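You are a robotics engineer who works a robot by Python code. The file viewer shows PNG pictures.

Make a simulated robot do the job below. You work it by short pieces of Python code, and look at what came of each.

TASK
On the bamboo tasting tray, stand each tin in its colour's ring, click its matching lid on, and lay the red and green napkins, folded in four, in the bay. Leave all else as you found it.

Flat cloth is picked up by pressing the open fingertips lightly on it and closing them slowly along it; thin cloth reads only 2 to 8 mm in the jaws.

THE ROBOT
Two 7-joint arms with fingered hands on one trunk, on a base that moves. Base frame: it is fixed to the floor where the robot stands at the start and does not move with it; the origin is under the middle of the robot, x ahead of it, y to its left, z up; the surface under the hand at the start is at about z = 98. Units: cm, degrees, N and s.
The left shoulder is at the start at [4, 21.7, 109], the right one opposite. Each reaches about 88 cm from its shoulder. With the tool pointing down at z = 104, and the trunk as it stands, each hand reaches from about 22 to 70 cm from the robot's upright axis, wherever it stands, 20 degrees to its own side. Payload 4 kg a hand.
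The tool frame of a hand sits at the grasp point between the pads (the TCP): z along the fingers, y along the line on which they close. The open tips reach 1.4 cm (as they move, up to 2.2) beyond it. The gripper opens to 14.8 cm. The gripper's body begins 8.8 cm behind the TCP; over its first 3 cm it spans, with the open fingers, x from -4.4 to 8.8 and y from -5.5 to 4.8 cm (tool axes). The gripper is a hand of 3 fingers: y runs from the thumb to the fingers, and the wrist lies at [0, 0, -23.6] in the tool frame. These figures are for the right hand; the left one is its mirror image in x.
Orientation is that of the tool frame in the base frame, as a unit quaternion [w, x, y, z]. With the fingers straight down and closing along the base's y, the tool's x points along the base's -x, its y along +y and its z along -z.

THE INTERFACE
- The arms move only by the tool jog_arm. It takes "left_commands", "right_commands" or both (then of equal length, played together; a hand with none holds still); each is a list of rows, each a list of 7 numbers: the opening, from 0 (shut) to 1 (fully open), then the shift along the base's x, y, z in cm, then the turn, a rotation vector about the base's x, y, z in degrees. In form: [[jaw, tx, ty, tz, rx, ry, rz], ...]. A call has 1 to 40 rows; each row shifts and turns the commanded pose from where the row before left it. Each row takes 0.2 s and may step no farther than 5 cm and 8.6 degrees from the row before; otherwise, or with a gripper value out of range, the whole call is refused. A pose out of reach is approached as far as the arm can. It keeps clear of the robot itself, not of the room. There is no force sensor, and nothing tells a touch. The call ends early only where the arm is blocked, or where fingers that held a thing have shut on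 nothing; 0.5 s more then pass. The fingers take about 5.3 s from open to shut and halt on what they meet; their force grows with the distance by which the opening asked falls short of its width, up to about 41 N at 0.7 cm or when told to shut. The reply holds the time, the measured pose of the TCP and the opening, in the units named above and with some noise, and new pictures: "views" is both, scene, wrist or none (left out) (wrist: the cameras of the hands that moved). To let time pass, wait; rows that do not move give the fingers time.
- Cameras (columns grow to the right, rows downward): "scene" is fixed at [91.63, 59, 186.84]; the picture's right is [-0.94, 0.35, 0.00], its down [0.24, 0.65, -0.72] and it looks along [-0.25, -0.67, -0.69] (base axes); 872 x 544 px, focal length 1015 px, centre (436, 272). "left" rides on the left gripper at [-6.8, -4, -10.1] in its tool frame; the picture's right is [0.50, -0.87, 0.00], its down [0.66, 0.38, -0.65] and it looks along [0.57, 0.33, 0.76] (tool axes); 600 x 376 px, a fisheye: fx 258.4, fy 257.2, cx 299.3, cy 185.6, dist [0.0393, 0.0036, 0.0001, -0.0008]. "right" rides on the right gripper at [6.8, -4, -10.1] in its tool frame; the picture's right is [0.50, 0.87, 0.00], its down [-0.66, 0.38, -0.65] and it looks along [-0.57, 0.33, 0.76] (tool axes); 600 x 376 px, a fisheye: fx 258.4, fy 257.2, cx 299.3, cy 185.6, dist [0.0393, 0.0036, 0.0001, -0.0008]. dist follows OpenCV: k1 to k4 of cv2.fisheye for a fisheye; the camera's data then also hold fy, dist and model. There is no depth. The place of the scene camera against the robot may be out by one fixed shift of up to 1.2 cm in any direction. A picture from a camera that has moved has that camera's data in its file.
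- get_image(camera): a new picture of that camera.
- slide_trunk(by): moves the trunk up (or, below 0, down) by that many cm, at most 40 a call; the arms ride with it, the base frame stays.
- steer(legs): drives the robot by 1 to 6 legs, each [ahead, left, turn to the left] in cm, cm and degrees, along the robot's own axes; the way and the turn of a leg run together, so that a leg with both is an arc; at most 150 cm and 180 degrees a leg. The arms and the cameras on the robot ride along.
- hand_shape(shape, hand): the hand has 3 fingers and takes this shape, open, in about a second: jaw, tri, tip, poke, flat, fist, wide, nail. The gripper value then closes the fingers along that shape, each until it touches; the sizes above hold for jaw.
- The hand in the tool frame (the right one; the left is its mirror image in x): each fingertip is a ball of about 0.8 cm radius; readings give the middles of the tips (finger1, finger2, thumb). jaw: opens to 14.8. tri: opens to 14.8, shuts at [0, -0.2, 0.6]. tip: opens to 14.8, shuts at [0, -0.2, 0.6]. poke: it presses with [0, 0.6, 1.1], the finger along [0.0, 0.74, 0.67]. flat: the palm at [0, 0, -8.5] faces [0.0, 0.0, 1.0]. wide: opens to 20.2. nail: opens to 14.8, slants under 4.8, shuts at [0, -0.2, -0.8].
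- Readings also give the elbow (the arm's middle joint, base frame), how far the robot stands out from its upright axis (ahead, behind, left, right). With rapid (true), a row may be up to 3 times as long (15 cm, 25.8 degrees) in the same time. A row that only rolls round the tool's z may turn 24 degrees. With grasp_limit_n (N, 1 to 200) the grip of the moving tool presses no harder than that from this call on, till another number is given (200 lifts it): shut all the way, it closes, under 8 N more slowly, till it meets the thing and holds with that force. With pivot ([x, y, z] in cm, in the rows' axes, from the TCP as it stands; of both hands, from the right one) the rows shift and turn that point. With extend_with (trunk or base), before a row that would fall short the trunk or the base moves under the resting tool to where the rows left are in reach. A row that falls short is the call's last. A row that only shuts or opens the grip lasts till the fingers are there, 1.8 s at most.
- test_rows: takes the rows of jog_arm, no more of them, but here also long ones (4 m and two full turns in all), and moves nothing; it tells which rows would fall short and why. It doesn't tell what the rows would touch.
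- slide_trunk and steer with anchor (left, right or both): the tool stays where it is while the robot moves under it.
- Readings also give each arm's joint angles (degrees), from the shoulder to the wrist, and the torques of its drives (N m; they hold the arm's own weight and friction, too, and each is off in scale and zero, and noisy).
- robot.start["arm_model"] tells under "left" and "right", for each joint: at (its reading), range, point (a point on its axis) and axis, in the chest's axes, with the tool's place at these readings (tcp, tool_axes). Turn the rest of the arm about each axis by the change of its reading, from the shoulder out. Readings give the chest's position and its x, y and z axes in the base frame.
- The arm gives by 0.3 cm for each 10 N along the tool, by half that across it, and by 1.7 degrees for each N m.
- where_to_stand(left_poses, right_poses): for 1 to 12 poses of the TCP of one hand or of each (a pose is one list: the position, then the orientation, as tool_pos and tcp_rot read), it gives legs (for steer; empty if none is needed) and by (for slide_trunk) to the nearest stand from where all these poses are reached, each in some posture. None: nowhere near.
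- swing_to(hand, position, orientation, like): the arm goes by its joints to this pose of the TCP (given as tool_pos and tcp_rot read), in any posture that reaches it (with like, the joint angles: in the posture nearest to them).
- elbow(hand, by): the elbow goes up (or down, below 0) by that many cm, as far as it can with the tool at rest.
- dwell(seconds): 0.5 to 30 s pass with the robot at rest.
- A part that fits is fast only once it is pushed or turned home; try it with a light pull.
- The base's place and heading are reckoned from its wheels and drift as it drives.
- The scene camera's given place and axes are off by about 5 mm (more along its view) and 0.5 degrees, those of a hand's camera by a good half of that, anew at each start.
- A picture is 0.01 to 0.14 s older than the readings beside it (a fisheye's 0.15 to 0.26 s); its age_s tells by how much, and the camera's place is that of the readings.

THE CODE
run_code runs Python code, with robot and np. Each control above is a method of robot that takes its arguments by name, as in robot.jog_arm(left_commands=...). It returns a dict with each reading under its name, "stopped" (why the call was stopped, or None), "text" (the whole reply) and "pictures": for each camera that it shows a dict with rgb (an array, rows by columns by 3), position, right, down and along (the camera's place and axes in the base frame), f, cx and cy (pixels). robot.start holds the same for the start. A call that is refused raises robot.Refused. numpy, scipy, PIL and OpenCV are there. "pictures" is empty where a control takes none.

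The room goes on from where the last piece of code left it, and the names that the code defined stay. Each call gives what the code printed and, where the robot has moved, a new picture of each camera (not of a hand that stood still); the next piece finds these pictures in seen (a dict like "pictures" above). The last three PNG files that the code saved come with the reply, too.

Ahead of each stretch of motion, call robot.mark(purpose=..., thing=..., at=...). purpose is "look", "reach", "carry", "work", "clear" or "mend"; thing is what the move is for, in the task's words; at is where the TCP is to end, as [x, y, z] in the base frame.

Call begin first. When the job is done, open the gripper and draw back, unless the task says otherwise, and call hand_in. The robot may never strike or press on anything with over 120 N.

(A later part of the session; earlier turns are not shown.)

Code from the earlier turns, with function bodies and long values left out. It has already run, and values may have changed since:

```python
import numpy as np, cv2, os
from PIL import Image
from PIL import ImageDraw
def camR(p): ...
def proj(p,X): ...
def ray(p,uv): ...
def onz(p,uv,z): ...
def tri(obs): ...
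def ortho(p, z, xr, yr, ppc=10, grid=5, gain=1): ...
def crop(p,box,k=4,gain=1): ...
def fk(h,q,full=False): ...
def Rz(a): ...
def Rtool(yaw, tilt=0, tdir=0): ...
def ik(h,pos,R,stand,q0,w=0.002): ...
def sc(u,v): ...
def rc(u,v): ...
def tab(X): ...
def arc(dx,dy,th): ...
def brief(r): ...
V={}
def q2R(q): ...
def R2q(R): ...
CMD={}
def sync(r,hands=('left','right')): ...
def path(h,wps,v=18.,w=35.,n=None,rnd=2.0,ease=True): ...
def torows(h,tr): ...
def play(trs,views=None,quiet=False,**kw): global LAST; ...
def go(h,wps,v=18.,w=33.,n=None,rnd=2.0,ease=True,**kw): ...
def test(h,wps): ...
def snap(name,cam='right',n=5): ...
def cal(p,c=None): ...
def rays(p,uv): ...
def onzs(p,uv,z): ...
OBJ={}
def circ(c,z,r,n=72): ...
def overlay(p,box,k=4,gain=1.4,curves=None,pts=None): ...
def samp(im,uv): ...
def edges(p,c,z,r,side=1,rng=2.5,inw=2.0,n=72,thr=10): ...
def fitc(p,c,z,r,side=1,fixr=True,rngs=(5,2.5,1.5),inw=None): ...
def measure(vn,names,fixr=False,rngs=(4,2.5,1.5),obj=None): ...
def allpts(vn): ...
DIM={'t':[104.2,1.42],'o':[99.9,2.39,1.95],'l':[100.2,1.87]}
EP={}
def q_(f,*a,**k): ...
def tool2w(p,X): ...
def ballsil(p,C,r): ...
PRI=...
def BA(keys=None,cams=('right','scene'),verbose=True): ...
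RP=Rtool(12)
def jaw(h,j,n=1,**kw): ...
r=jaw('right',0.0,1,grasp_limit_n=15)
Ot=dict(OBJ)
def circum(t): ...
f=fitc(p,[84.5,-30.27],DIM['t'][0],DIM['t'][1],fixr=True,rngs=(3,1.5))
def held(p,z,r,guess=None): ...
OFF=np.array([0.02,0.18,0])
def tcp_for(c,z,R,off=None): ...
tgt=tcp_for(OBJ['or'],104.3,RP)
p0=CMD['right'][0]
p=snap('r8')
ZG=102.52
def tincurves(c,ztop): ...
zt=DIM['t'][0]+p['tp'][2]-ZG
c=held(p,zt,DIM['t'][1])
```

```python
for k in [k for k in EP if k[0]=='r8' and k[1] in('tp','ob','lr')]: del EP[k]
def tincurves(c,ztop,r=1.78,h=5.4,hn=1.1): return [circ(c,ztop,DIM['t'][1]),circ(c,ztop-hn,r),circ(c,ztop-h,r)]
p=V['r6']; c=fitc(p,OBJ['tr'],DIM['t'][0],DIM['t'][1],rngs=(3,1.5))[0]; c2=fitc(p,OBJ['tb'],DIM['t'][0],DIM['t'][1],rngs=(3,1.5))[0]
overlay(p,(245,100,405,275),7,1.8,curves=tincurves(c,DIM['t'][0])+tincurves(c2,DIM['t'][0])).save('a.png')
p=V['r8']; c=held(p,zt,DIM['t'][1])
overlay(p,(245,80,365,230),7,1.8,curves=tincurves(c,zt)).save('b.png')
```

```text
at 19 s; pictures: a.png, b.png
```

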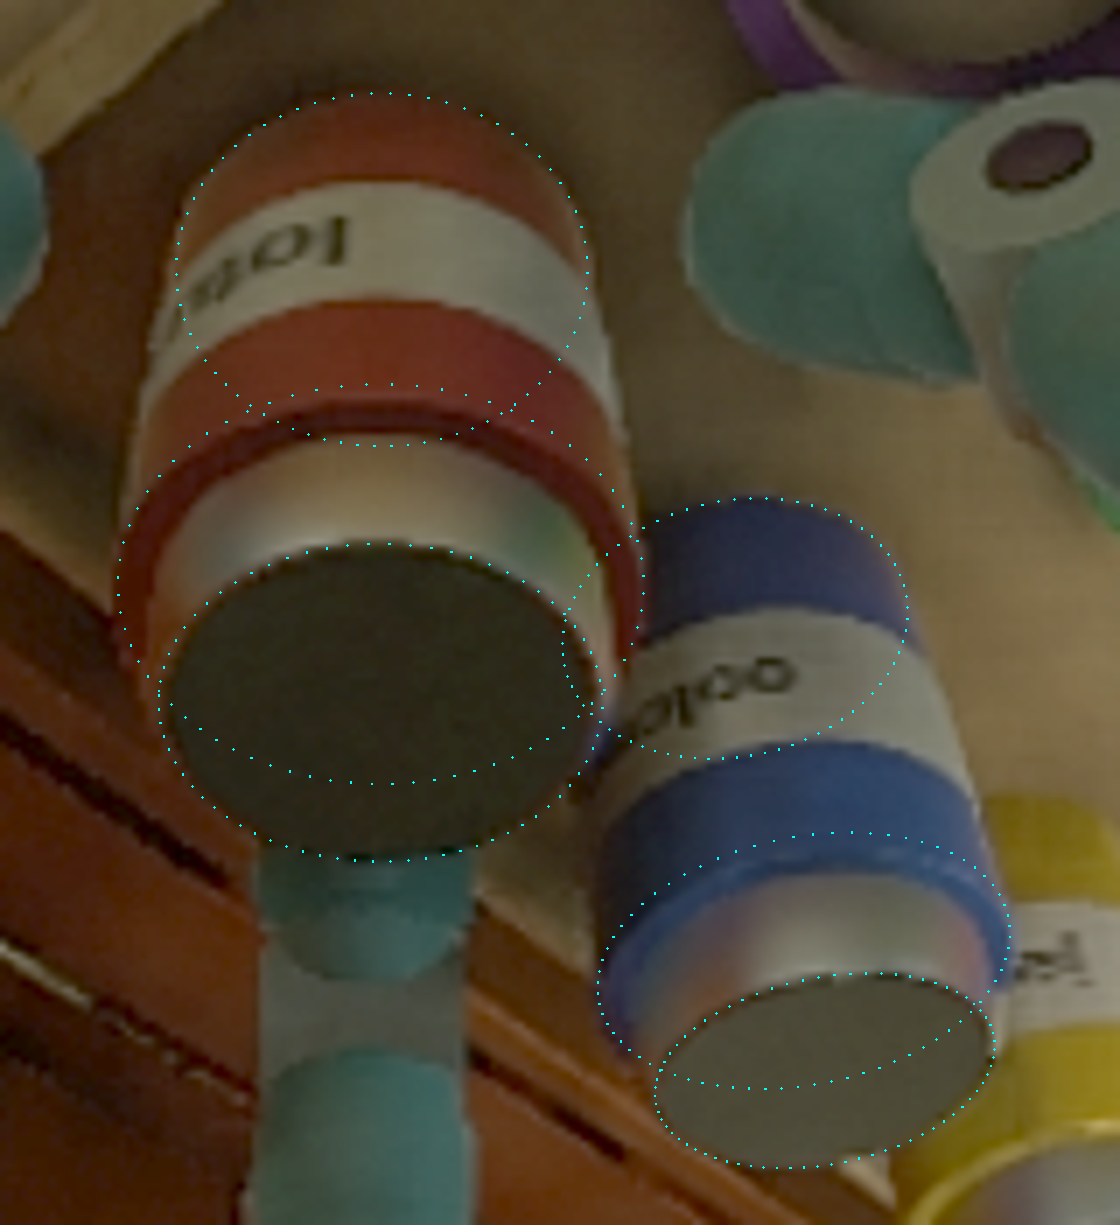

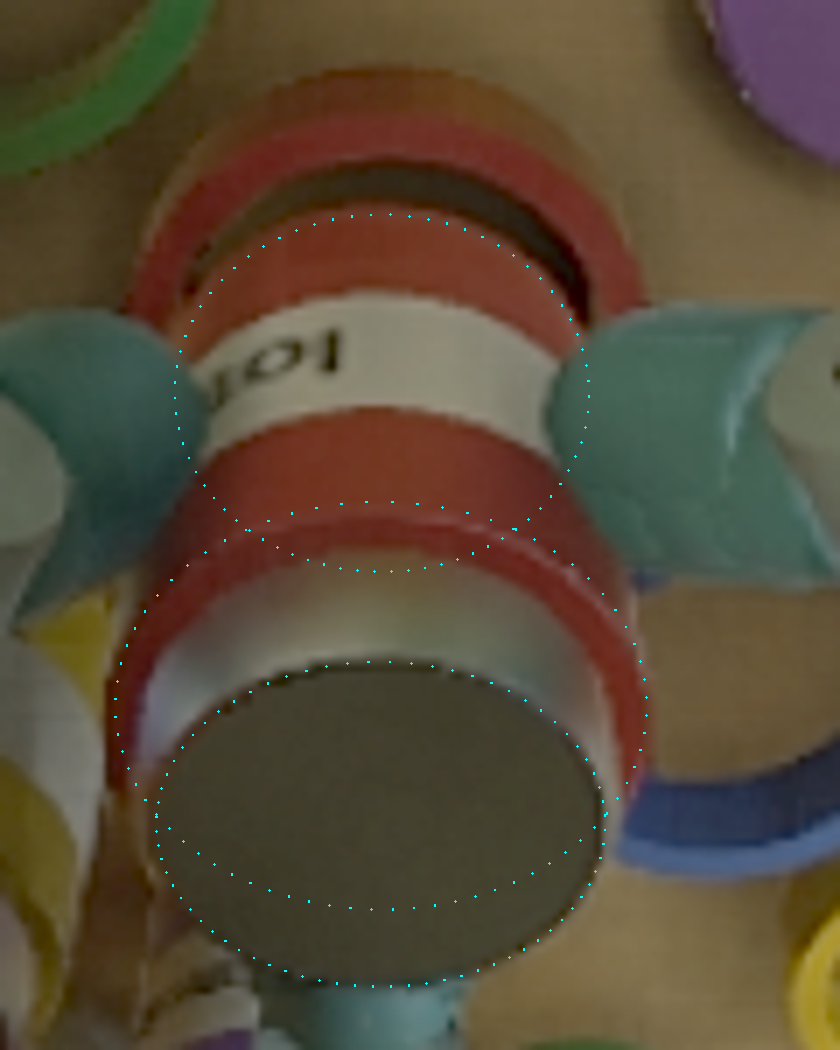

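```python
p0=CMD['right'][0]
go('right',[((p0[0]-0.02,p0[1],102.57),)],v=4)
robot.mark(purpose='clear',thing='red tin',at=[p0[0],p0[1],107])
jaw('right',0.32,1)
p=snap('r9')
print(fitc(p,OBJ['or'],DIM['t'][0],DIM['t'][1],fixr=False,rngs=(3,1.5))[:2])
overlay(p,(220,60,400,240),5,1.8,curves=tincurves(OBJ['or'],DIM['t'][0],hn=1.0)+[circ(OBJ['or'],DIM['o'][0],r) for r in DIM['o'][1:]]).save('a.png')
def ortho_plane(p,o,a,b,ar,br,ppc=20,gain=1.5,grid=2):
    A=np.arange(ar[0],ar[1],1/ppc);B=np.arange(br[1],br[0],-1/ppc); AA,BB=np.meshgrid(A,B)
    uv=proj(cal(p),np.array(o)+AA[...,None]*np.array(a)+BB[...,None]*np.array(b)).astype(np.float32)
    im=cv2.remap(p['rgb'],uv[...,0],uv[...,1],cv2.INTER_CUBIC); I=Image.fromarray(np.clip(255*(im/255.)**(1/gain),0,255).astype(np.uint8));D=ImageDraw.Draw(I,'RGBA')
    for x in np.arange(np.ceil(ar[0]/grid)*grid,ar[1],grid): D.line([((x-ar[0])*ppc,0),((x-ar[0])*ppc,I.height)],fill=(255,255,255,60));D.text(((x-ar[0])*ppc+2,2),'%g'%x,fill=(0,255,255))
    for y in np.arange(np.ceil(br[0]/grid)*grid,br[1],grid): D.line([(0,(br[1]-y)*ppc),(I.width,(br[1]-y)*ppc)],fill=(255,255,255,60));D.text((2,(br[1]-y)*ppc),'%g'%y,fill=(0,255,255))
    return I
def hcat(L):
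    I=Image.new('RGB',(sum(a.width for a in L),max(a.height for a in L)));x=0
    for a in L: I.paste(a,(x,0));x+=a.width
    return I
hcat([ortho_plane(V[k],(81,0,0),(0,1,0),(0,0,1),(-8,20),(96,124),gain=2) for k in ('r2','s5')]).save('b.png')
hcat([ortho_plane(V[k],(0,-1,0),(1,0,0),(0,0,1),(72,90),(96,124),gain=2) for k in ('r3','r4','s5')]).save('c.png')
```

```text
t 20.3 right pos [80.13, -18.57, 102.52] err [-0.05 -0.04 -0.05] rot [-0.11 -0.01 -0.07] w 3.08 q [  56  102  -57   86 -119  110   86] tq [3.89, 11.53, 6.42, -1.6, 0.22, -0.01, -0.06]
t 21.4 right pos [80.15, -18.57, 102.51] err [-0.03 -0.04 -0.06] rot [-0.11 -0.01 -0.07] w 4.69 q [  56  102  -57   86 -119  110   86] tq [3.59, 11.79, 6.4, -1.19, 0.14, 0.04, -0.11]
(array([ 80.15, -18.43]), np.float64(1.410890760830421))
at 21 s; pictures: scene, right, a.png, b.png, c.png
```

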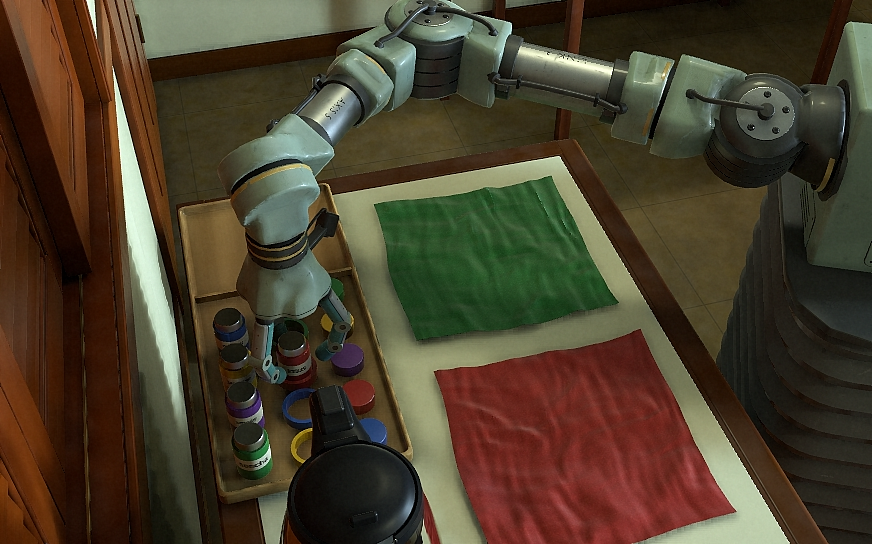

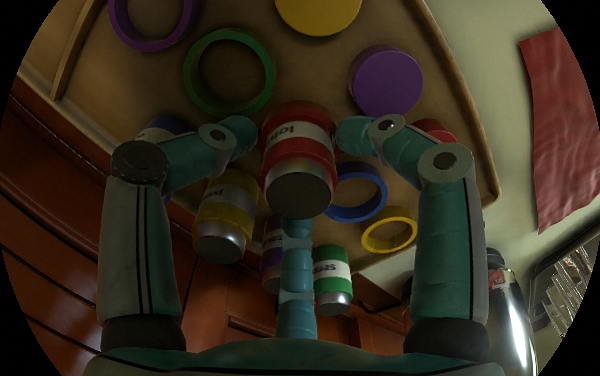

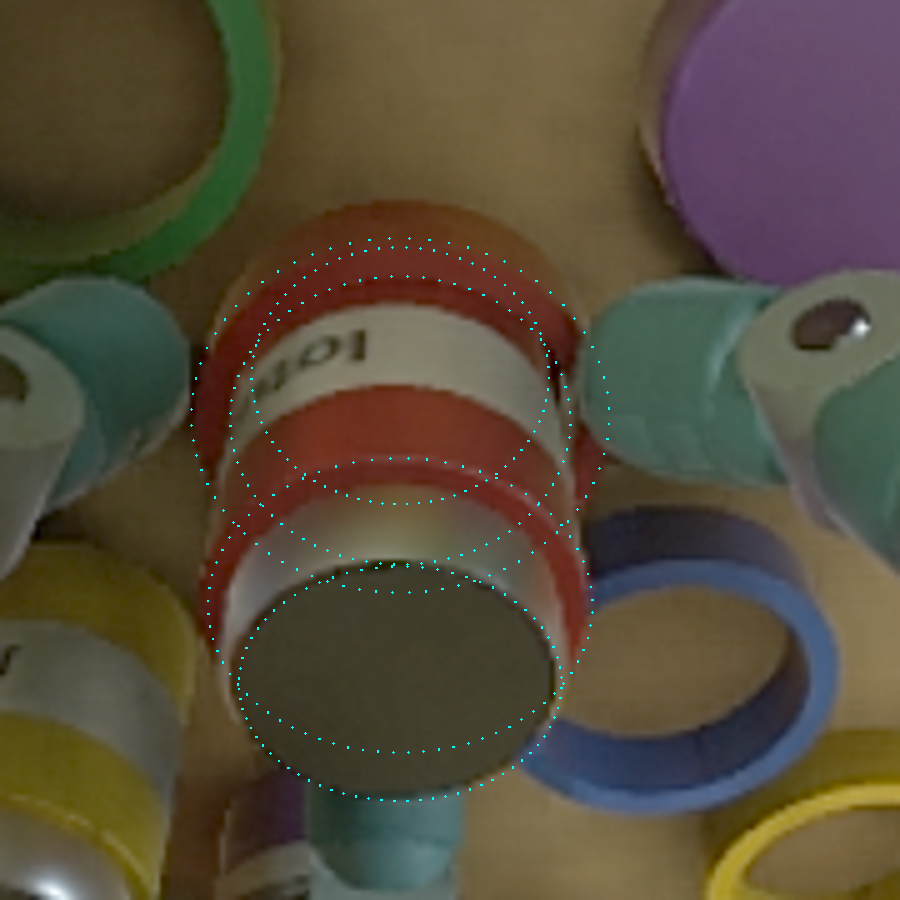

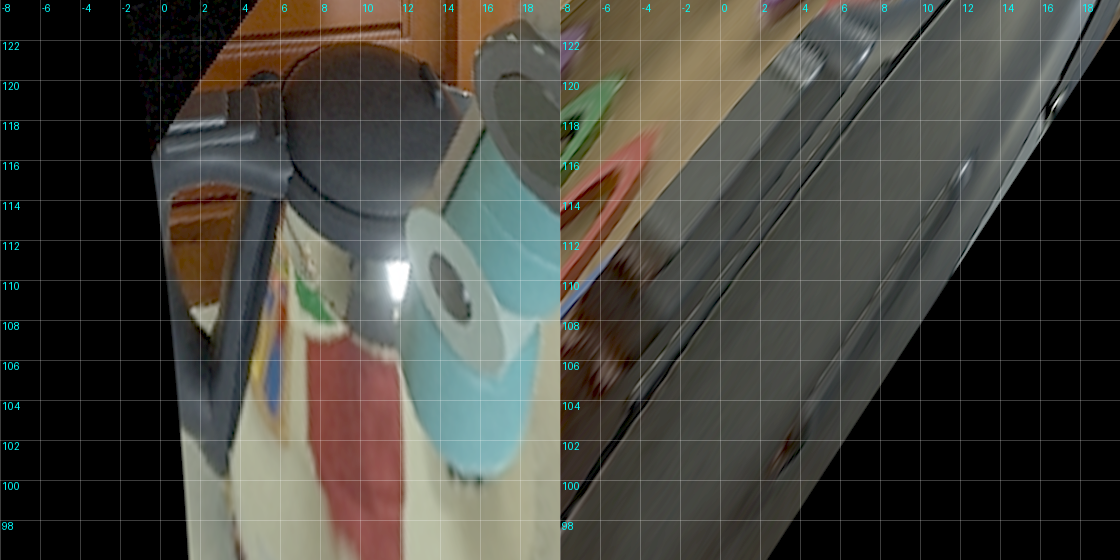

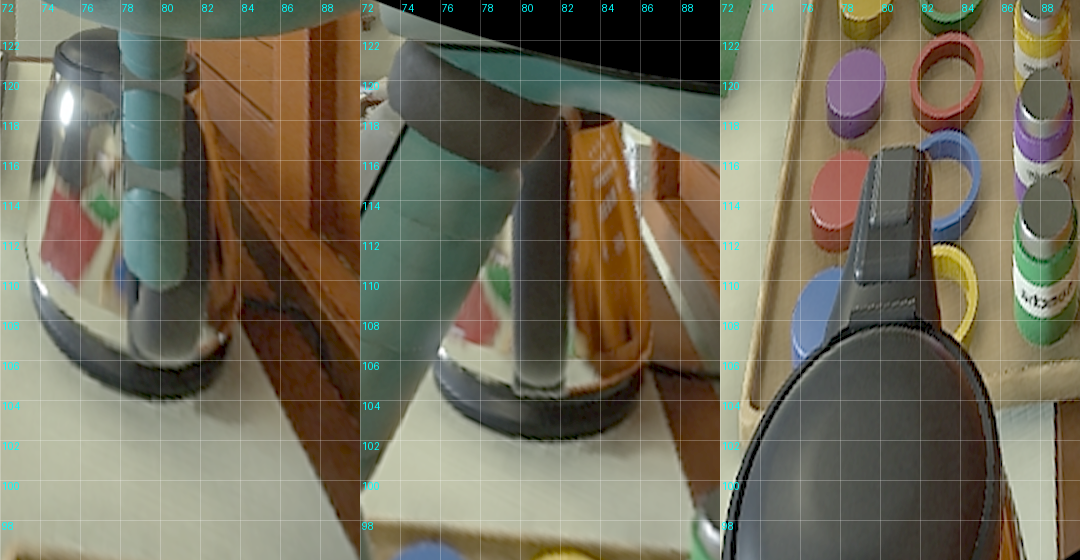

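```python
def fingerpts(pos,R,w):
    rt=w/2+0.8; prof=np.array([[rt,0.35],[rt+1.55,-1.5],[4.75+0.2*w,-4.8],[4.3,-8.8],[4.3,-12]])
    t=np.linspace(0,4,41); r=np.interp(t,range(5),prof[:,0]); z=np.interp(t,range(5),prof[:,1]); out=[]
    for az in (30,150,-90): out.append(np.stack([r*np.cos(np.radians(az)),r*np.sin(np.radians(az)),z],1))
    return np.vstack(out)@R.T+pos
def dcyl(P,c,r,ztop):
    a=np.linalg.norm(P[:,:2]-c,axis=1)-r; b=P[:,2]-ztop
    return np.where((a>0)&(b>0),np.hypot(a,b),np.maximum(a,b))
def clear(pos,yaw,w,obs,up=6):
    m=9
    for dz in np.arange(0,up+.1,0.5):
        P=fingerpts(np.array(pos)+[0,0,dz],Rtool(yaw),w)
        for c,r,z in obs: m=min(m,dcyl(P,c,r,z).min()-0.97)
        d=np.maximum(np.abs(P-[81,2,108])-[1.6,3.5,10.5],0); m=min(m,np.linalg.norm(d,axis=1).min()-1.2)
    return m
def tinobs(c): return [(c,1.78,103.6),(c,1.5,104.6)]
POS={c:OBJ['t'+c].copy() for c in 'rbypg'}; POS['r']=np.array([80.15,-18.43])
yaws=list(range(-45,46,7))
print('       ',np.array(yaws))
for order in ('bypg',):
    st=dict(POS)
    for c in order:
        obs=[o for k in st if k!=c for o in tinobs(st[k])]
        print('pick ',c,np.array([clear(np.r_[st[c],103.1],y,4.7,obs) for y in yaws]))
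        print('place',c,np.array([clear(np.r_[OBJ['o'+c],103.1],y,4.5,obs) for y in yaws]))
        st[c]=OBJ['o'+c]
```

```text
[-45 -38 -31 -24 -17 -10  -3   4  11  18  25  32  39]
pick  b [-0.39  0.05  0.53  1.    0.98  1.09  1.35  1.42  0.95  0.47 -0.   -0.44 -0.97]
place b [-0.67 -0.84 -0.76 -0.66 -1.03 -1.16 -1.16 -1.01 -0.63 -0.14  0.31  0.78  1.13]
pick  y [-0.39  0.04  0.52  1.    1.03  0.89  0.42 -0.06 -0.53 -0.86 -0.96 -0.79 -0.97]
place y [-0.73 -0.83 -0.76 -0.71 -1.09 -1.23 -1.22 -1.07 -0.69 -0.2   0.25  0.56 -0.12]
pick  p [-0.39  0.05  0.53  1.01  1.05  0.86  0.4  -0.1  -0.55 -0.86 -0.94 -0.74 -0.96]
place p [4.22 4.59 5.03 5.51 6.03 6.58 6.52 5.98 5.46 4.98 4.55 4.19 3.9 ]
pick  g [ 1.24  1.54  1.61  1.44  1.37  0.88  0.42 -0.07 -0.53 -0.85 -0.93 -0.74 -0.35]
place g [-0.41  0.01 -0.22 -0.72 -1.1  -1.22 -1.21 -1.05 -0.66 -0.17 -0.03 -0.45 -0.97]
at 21 s; pictures: none, as the robot has not moved
```

```python
import itertools,functools
yaws=np.arange(-52,50,4)
@functools.lru_cache(None)
def okset(c,done,place):
    st={k:(OBJ['o'+k] if k in done else POS[k]) for k in 'rbypg'}
    obs=[o for k in st if k!=c for o in tinobs(st[k])]
    return np.array([clear(np.r_[OBJ['o'+c] if place else st[c],103.1],y,4.5 if place else 4.7,obs,3) for y in yaws])
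res=[]
for order in itertools.permutations('bypg'):
    cost=np.abs(yaws-12)*1.0; back=[]; done='r'; pos=POS['r']; trav=0;cl=[]
    for c in order:
        for pl in (0,1):
            ck=okset(c,''.join(sorted(done)),pl); cl.append(ck)
            M=cost[None,:]+np.abs(yaws[:,None]-yaws[None,:])*(1.0) if back else np.diag(cost)+1e6*(1-np.eye(len(yaws)))
            back.append(M.argmin(1)); cost=M.min(1)+np.maximum(0,0.75-ck)*80+1e3*(ck<0.4)
            n=OBJ['o'+c] if pl else POS[c]; trav+=np.linalg.norm(n-pos);pos=n
        done+=c
    cost=cost+np.abs(yaws-23); i=cost.argmin(); tot=cost[i]; ys=[]
    for b,ck in zip(back[::-1],cl[::-1]): ys.append((int(yaws[i]),round(float(ck[i]),1))); i=b[i]
    res.append((tot+trav,order,round(trav),ys[::-1]))
for a in sorted(res)[:6]: print(a)
```

```text
(np.float64(287.2128086840652), ('b', 'g', 'y', 'p'), 94, [(12, 0.9), (32, 0.7), (32, 0.7), (-8, 1.4), (-8, 0.7), (32, 0.6), (-8, 0.7), (-8, 2.0)])
(np.float64(309.1157829887466), ('b', 'g', 'p', 'y'), 102, [(12, 0.9), (32, 0.7), (32, 0.7), (-24, 1.0), (-48, 0.9), (-24, 1.0), (-24, 1.1), (32, 0.6)])
(np.float64(349.92114646234864), ('g', 'p', 'b', 'y'), 103, [(32, 0.7), (12, 0.9), (32, 0.7), (-24, 1.0), (-24, 1.0), (-48, 0.9), (-48, 1.1), (32, 0.6)])
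(np.float64(365.7803552390372), ('b', 'y', 'g', 'p'), 96, [(12, 0.9), (32, 0.7), (-8, 0.7), (32, 0.6), (-48, 0.9), (-24, 1.0), (-24, 1.1), (-24, 1.0)])
(np.float64(373.8170351754561), ('g', 'b', 'y', 'p'), 96, [(32, 0.7), (-4, 0.8), (-8, 0.7), (32, 0.7), (-8, 0.7), (32, 0.6), (-8, 0.7), (-8, 2.0)])
(np.float64(389.3131222894462), ('g', 'b', 'p', 'y'), 98, [(32, 0.7), (-4, 0.8), (-8, 0.7), (32, 0.7), (-48, 0.9), (-24, 1.0), (-24, 1.1), (32, 0.6)])
at 21 s; pictures: none, as the robot has not moved
```

```python
NAME=dict(r='red',b='blue',y='yellow',p='purple',g='green')
BIAS=np.array([-0.04,-0.03,-0.06])   # measured minus commanded
def hop(tgt,R,zs,j=None,v=14,rnd=1.6,w=34,**kw):
    p0,R0,_=CMD['right']; tgt=np.array(tgt)-BIAS
    return go('right',[((p0[0],p0[1],zs),R0),((tgt[0],tgt[1],zs),R,j),(tgt,R,j)],v=v,w=w,rnd=rnd,**kw)
ZP=103.05
def pick_tin(c,yaw):
    R=Rtool(yaw); t=tcp_for(POS[c],ZP,R)
    robot.mark(purpose='reach',thing=NAME[c]+' tin',at=list(t))
    hop(t,R,108.3,0.33)
    p=snap('rp'+c); f=fitc(p,POS[c],DIM['t'][0],DIM['t'][1],rngs=(4,2,1.5)); ax=p['tp']+p['tR']@OFF
    print('tin at',f[0],'axis',ax)
    assert np.linalg.norm(f[0]-ax[:2])<0.35
    r=jaw('right',0.0,1,grasp_limit_n=15)
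    p=snap('rg'+c); f=held(p,DIM['t'][0],DIM['t'][1]); print('held',f,'circ',tool2w(p,np.r_[circum(p['tips']),0.55]),p['tips'])
    return p
def carry_tin(c,yaw):
    R=Rtool(yaw); t=tcp_for(OBJ['o'+c],ZP+1.65,R)
    robot.mark(purpose='carry',thing=NAME[c]+' tin',at=[t[0],t[1],ZP])
    hop(t,R,ZP+6.9,rnd=1.8)
    p=snap('rh'+c); sp=snap('sh'+c,'scene')
    zt=DIM['t'][0]+p['tp'][2]-V['rg'+c]['tp'][2]+0.04; h=held(p,zt,DIM['t'][1]); ax=tool2w(p,np.r_[circum(p['tips']),0.55])
    F=[fitc(p,OBJ['o'+c],DIM['o'][0],DIM['o'][1+j],1-2*j,True,(2,1.5),2) for j in (0,1)]
    print('held',h,'axis',ax,'ring',OBJ['o'+c],[(f[0],len(f[2])) for f in F if f])
    cur=tincurves(h,zt,hn=1.0)+[circ(OBJ['o'+c],DIM['o'][0],r) for r in DIM['o'][1:]]
    u,v=proj(cal(sp),np.r_[OBJ['o'+c],102]).astype(int)
    hcat([overlay(p,(240,70,360,230),6,1.8,curves=cur),overlay(sp,(u-50,v-60,u+50,v+60),8,1.5,curves=cur)]).save('a.png')
pick_tin('b',12)
carry_tin('b',33)
```

```text
t 23.7 right pos [85.74, -24.68, 103.06] err [-0.02  0.01 -0.05] rot [-0.13  0.1  -0.07] w 4.72 q [  49   98  -48   64 -124  114   65] tq [4.06, 15.0, 5.43, -1.27, 0.21, -0.01, -0.05]
tin at [ 85.6  -24.53] axis [ 85.68 -24.51 103.06]
t 24.9 right pos [85.77, -24.71, 103.06] err [ 0.01 -0.02 -0.05] rot [-0.13  0.1  -0.07] w 3.18 q [  49   98  -48   64 -124  114   65] tq [3.92, 15.26, 5.72, -0.59, 0.16, 0.08, -0.04]
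held [ 85.69 -24.6 ] circ [ 85.79 -24.6  102.51] [[2.03, 1.06, 0.57], [-2.08, 1.14, 0.46], [0.01, -2.18, 0.41]]
t 28.4 right pos [80.93, -13.06, 104.75] err [-0.03 -0.06 -0.01] rot [-0.08 -0.14 -0.01] w 3.18 q [  28   96  -22   84 -125  118   66] tq [5.14, 17.94, 6.57, -1.36, 0.03, 0.12, -0.15]
held [ 80.82 -13.04] axis [ 80.91 -12.95 104.2 ] ring [ 80.8  -12.89] [(array([ 80.84, -12.93]), 21)]
at 28 s; pictures: scene, right, a.png
```

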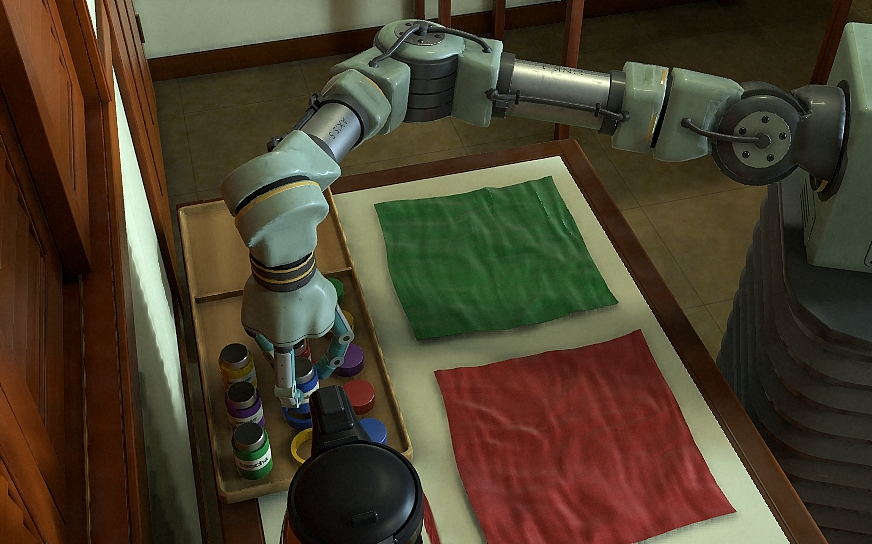

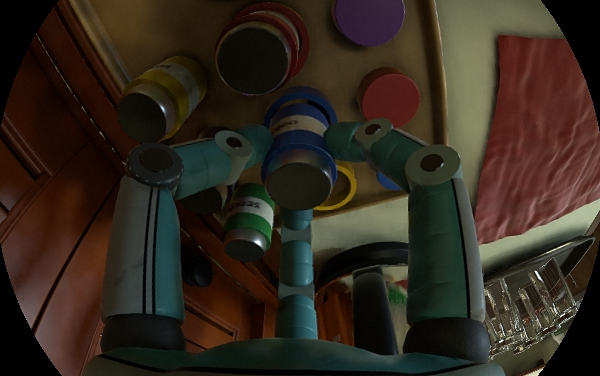

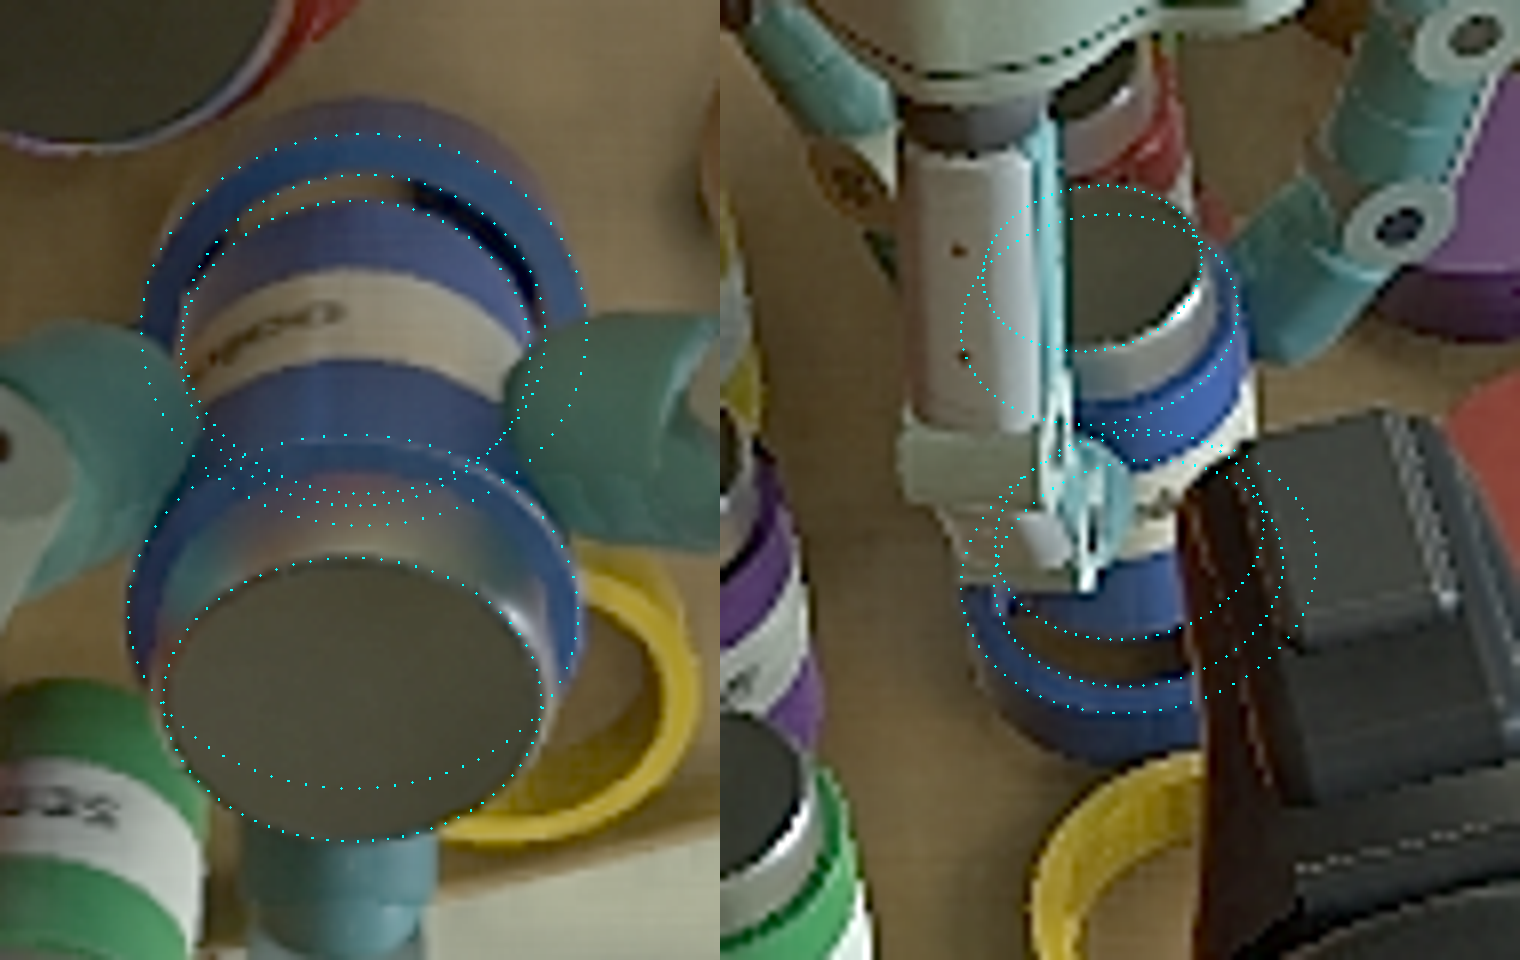

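```python
def set_tin(c,d=(0,0),j=0.305):
    p0=CMD['right'][0]
    go('right',[((p0[0]+d[0],p0[1]+d[1],p0[2]-0.3),),((p0[0]+d[0],p0[1]+d[1],ZP-BIAS[2]-0.02),)],v=4,rnd=0.2)
    robot.mark(purpose='clear',thing=NAME[c]+' tin',at=[p0[0],p0[1],108])
    jaw('right',j,1)
    p=snap('rs'+c); f=fitc(p,OBJ['o'+c],DIM['t'][0],DIM['t'][1],fixr=False,rngs=(3,1.5)); print('stands',f[:2]); POS[c]=f[0]
set_tin('b',(-0.03,0.08))
pick_tin('g',33)
carry_tin('g',-5)
```

```text
t 29.6 right pos [80.86, -12.98, 102.98] err [-0.07 -0.06 -0.11] rot [-0.08 -0.14 -0.01] w 3.18 q [  29   96  -27   85 -122  113   69] tq [6.02, 18.8, 6.26, -0.94, 0.19, 0.0, -0.08]
t 30.9 right pos [80.85, -12.99, 102.99] err [-0.08 -0.07 -0.1 ] rot [-0.08 -0.14 -0.01] w 4.44 q [  29   96  -27   85 -122  112   69] tq [5.69, 18.31, 6.57, -1.13, 0.09, 0.08, -0.11]
stands (array([ 80.74, -12.97]), np.float64(1.4114785981891835))
t 33.6 right pos [87.74, -8.29, 102.99] err [-0.05 -0.05 -0.12] rot [-0.08 -0.14  0.1 ] w 4.83 q [ -43  108   28   61 -101   99   63] tq [9.71, 14.6, 4.84, -2.21, 0.0, 0.01, -0.07]
tin at [87.55 -8.15] axis [ 87.62  -8.15 102.99]
t 35.9 right pos [87.75, -8.31, 103.05] err [-0.04 -0.07 -0.06] rot [-0.08 -0.14  0.1 ] w 3.15 q [ -43  108   28   61 -101   99   63] tq [8.88, 15.97, 5.09, -2.85, 0.21, 0.16, -0.14]
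held [87.73 -8.04] circ [ 87.77  -8.04 102.5 ] [[1.96, 0.97, 0.58], [-2.2, 1.18, 0.63], [0.04, -2.02, 0.55]]
t 39.6 right pos [79.47, -24.04, 104.76] err [-0.08 -0.07  0.  ] rot [-0.1   0.23 -0.04] w 3.11 q [  59  108  -60   85 -117  111   95] tq [2.28, 11.71, 6.23, -1.12, 0.15, 0.07, -0.06]
held [ 79.57 -23.73] axis [ 79.58 -23.7  104.21] ring [ 79.51 -23.82] [(array([ 79.46, -23.7 ]), 24), (array([ 79.44, -23.7 ]), 31)]
at 40 s; pictures: scene, right, a.png
```

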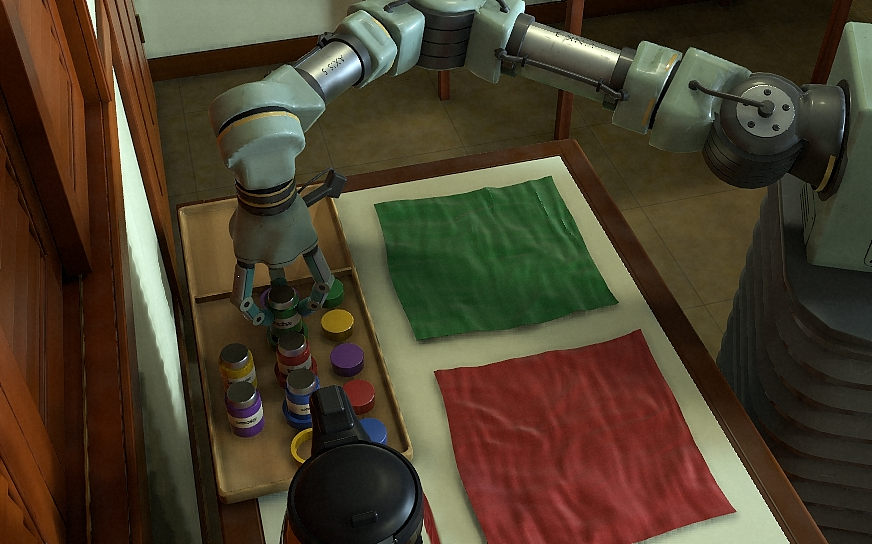

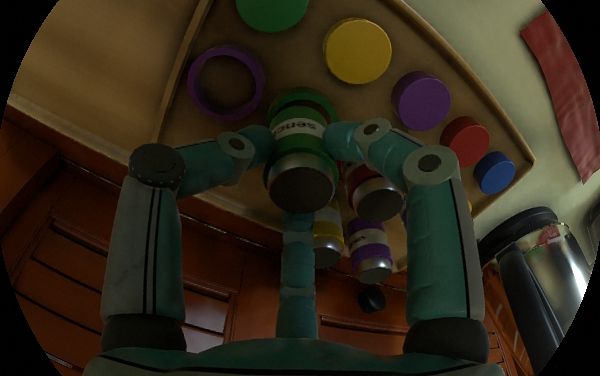

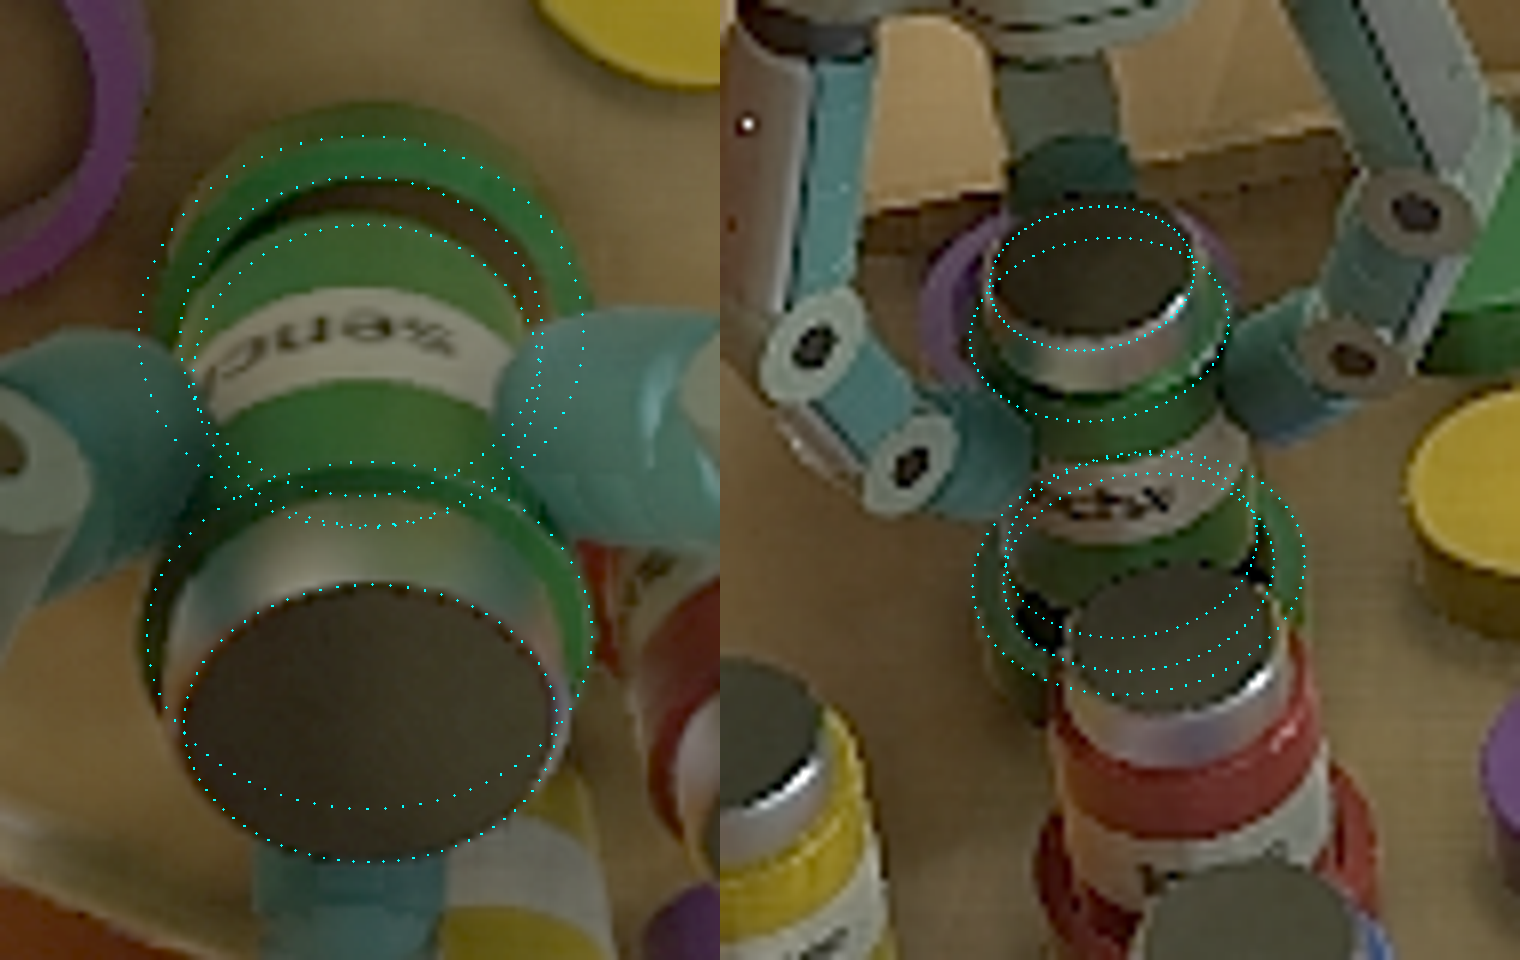

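```python
set_tin('g',(-0.04,0.08))
pick_tin('y',-9)
carry_tin('y',31)
```

```text
t 40.6 right pos [79.43, -23.94, 103.05] err [-0.08 -0.05 -0.04] rot [-0.1   0.23 -0.04] w 3.11 q [  60  108  -64   85 -116  108   97] tq [2.27, 11.46, 6.09, -1.06, 0.21, -0.03, -0.06]
t 42.5 right pos [79.48, -23.9, 103.02] err [-0.03 -0.01 -0.07] rot [-0.1   0.23 -0.04] w 4.48 q [  60  107  -64   85 -116  108   97] tq [1.25, 10.36, 6.48, -1.75, 0.06, 0.01, -0.08]
stands (array([ 79.51, -23.68]), np.float64(1.3989908866970966))
t 45.5 right pos [86.31, -19.27, 103.07] err [-0.04 -0.05 -0.04] rot [-0.33  0.14  0.05] w 4.79 q [  33   91  -23   65 -136  123   87] tq [4.96, 19.22, 5.47, 0.02, 0.21, 0.02, -0.05]
tin at [ 86.2  -18.98] axis [ 86.32 -19.09 103.07]
t 47.0 right pos [86.31, -19.28, 103.05] err [-0.04 -0.06 -0.06] rot [-0.33  0.14  0.05] w 2.97 q [  33   91  -23   65 -136  123   87] tq [5.21, 19.56, 5.74, -0.08, 0.18, 0.05, -0.1]
held [ 86.19 -19.03] circ [ 86.21 -19.03 102.5 ] [[2.24, 1.22, 0.56], [-2.02, 1.1, 0.64], [0.05, -2.08, 0.64]]
t 51.2 right pos [81.56, -7.61, 104.65] err [-0.03 -0.07 -0.11] rot [ 0.2  -0.3  -0.04] w 3.08 q [  78   85  -64   82 -140  130   65] tq [8.21, 4.12, 6.05, -0.32, 0.05, 0.18, -0.13]
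held [81.24 -7.52] axis [ 81.38  -7.46 104.1 ] ring [81.44 -7.43] [(array([81.51, -7.38]), 16), (array([81.55, -7.39]), 27)]
at 51 s; pictures: scene, right, a.png
```

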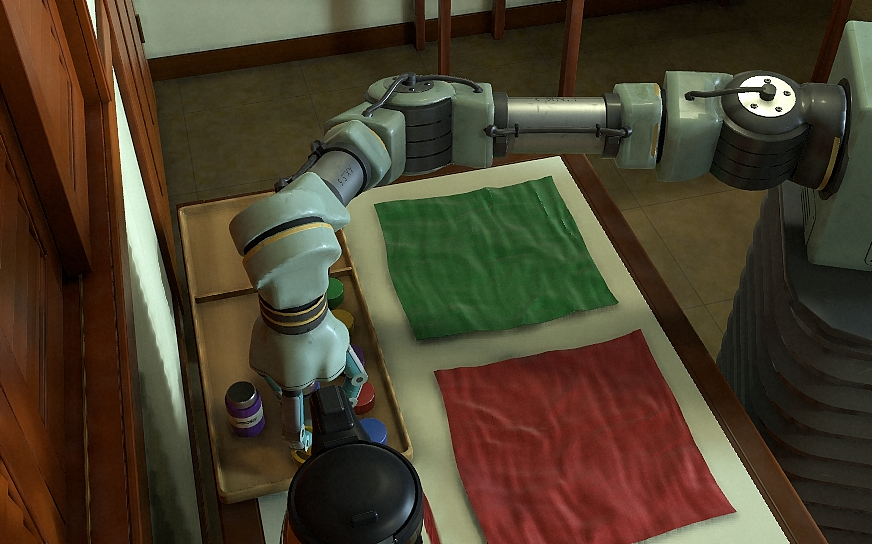

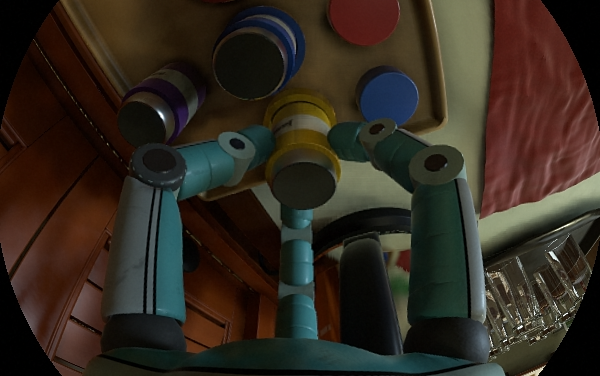

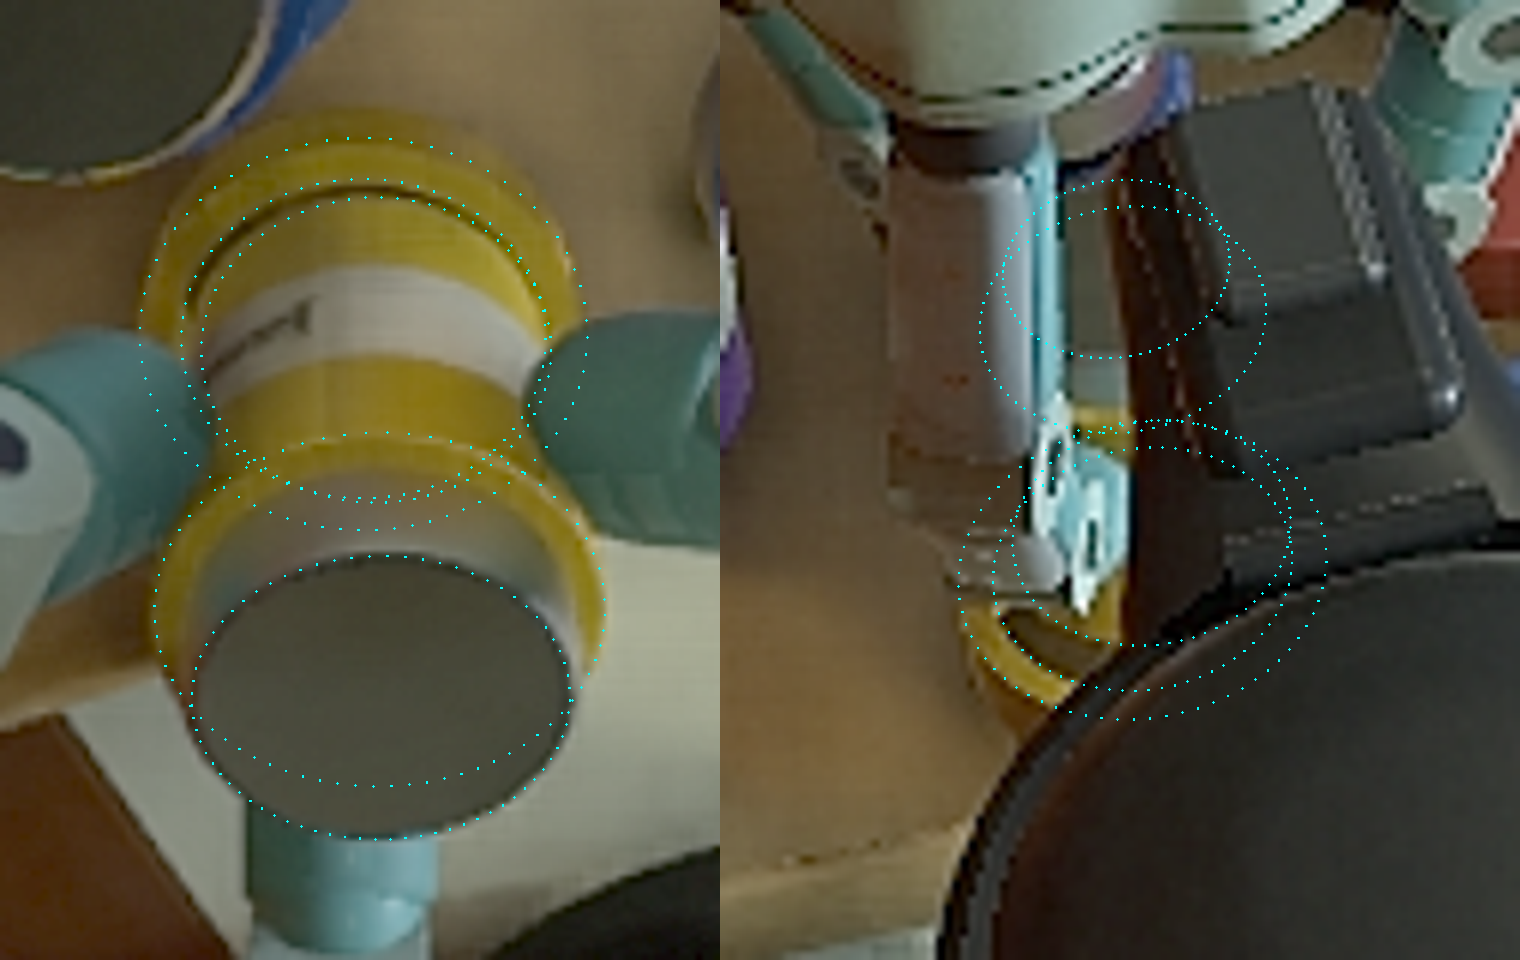

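```python
set_tin('y',(0.23,0.16))
pick_tin('p',-9)
carry_tin('p',0)
```

```text
t 52.3 right pos [81.8, -7.46, 103.02] err [-0.02 -0.08 -0.07] rot [ 0.2  -0.3  -0.04] w 3.08 q [  75   85  -64   82 -137  125   68] tq [7.0, 5.88, 6.31, 0.01, 0.28, 0.03, -0.07]
t 53.4 right pos [81.77, -7.44, 103.01] err [-0.05 -0.06 -0.08] rot [ 0.2  -0.3  -0.04] w 4.51 q [  75   85  -64   82 -137  125   68] tq [7.67, 5.72, 6.31, -0.08, 0.11, 0.06, -0.1]
stands (array([81.53, -7.44]), np.float64(1.4113984110631876))
t 56.2 right pos [87.03, -13.81, 103.09] err [ 0.01 -0.04 -0.02] rot [-0.35 -0.09 -0.06] w 4.79 q [  78   84  -65   64 -142  126   90] tq [7.02, 5.39, 5.56, 0.12, 0.2, 0.01, -0.06]
tin at [ 86.75 -13.57] axis [ 87.04 -13.63 103.09]
t 58.0 right pos [86.99, -13.83, 103.02] err [-0.03 -0.06 -0.09] rot [-0.35 -0.09 -0.06] w 3.18 q [  78   84  -65   64 -141  126   90] tq [7.3, 5.29, 5.56, -0.01, 0.13, 0.12, -0.12]
held [ 86.85 -13.71] circ [ 86.96 -13.69 102.47] [[2.11, 1.12, 0.51], [-2.0, 1.11, 0.42], [-0.05, -2.14, 0.55]]
t 61.4 right pos [78.85, -29.5, 104.68] err [-0.05 -0.06 -0.08] rot [-0.11  0.11  0.11] w 3.25 q [  87  109  -76   82 -136  127   74] tq [0.69, 1.0, 6.13, -0.71, 0.15, -0.01, -0.12]
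held [ 78.68 -29.39] axis [ 78.79 -29.37 104.13] ring [ 78.84 -29.29] [(array([ 78.91, -29.26]), 13), (array([ 78.87, -29.26]), 20)]
at 61 s; pictures: scene, right, a.png
```

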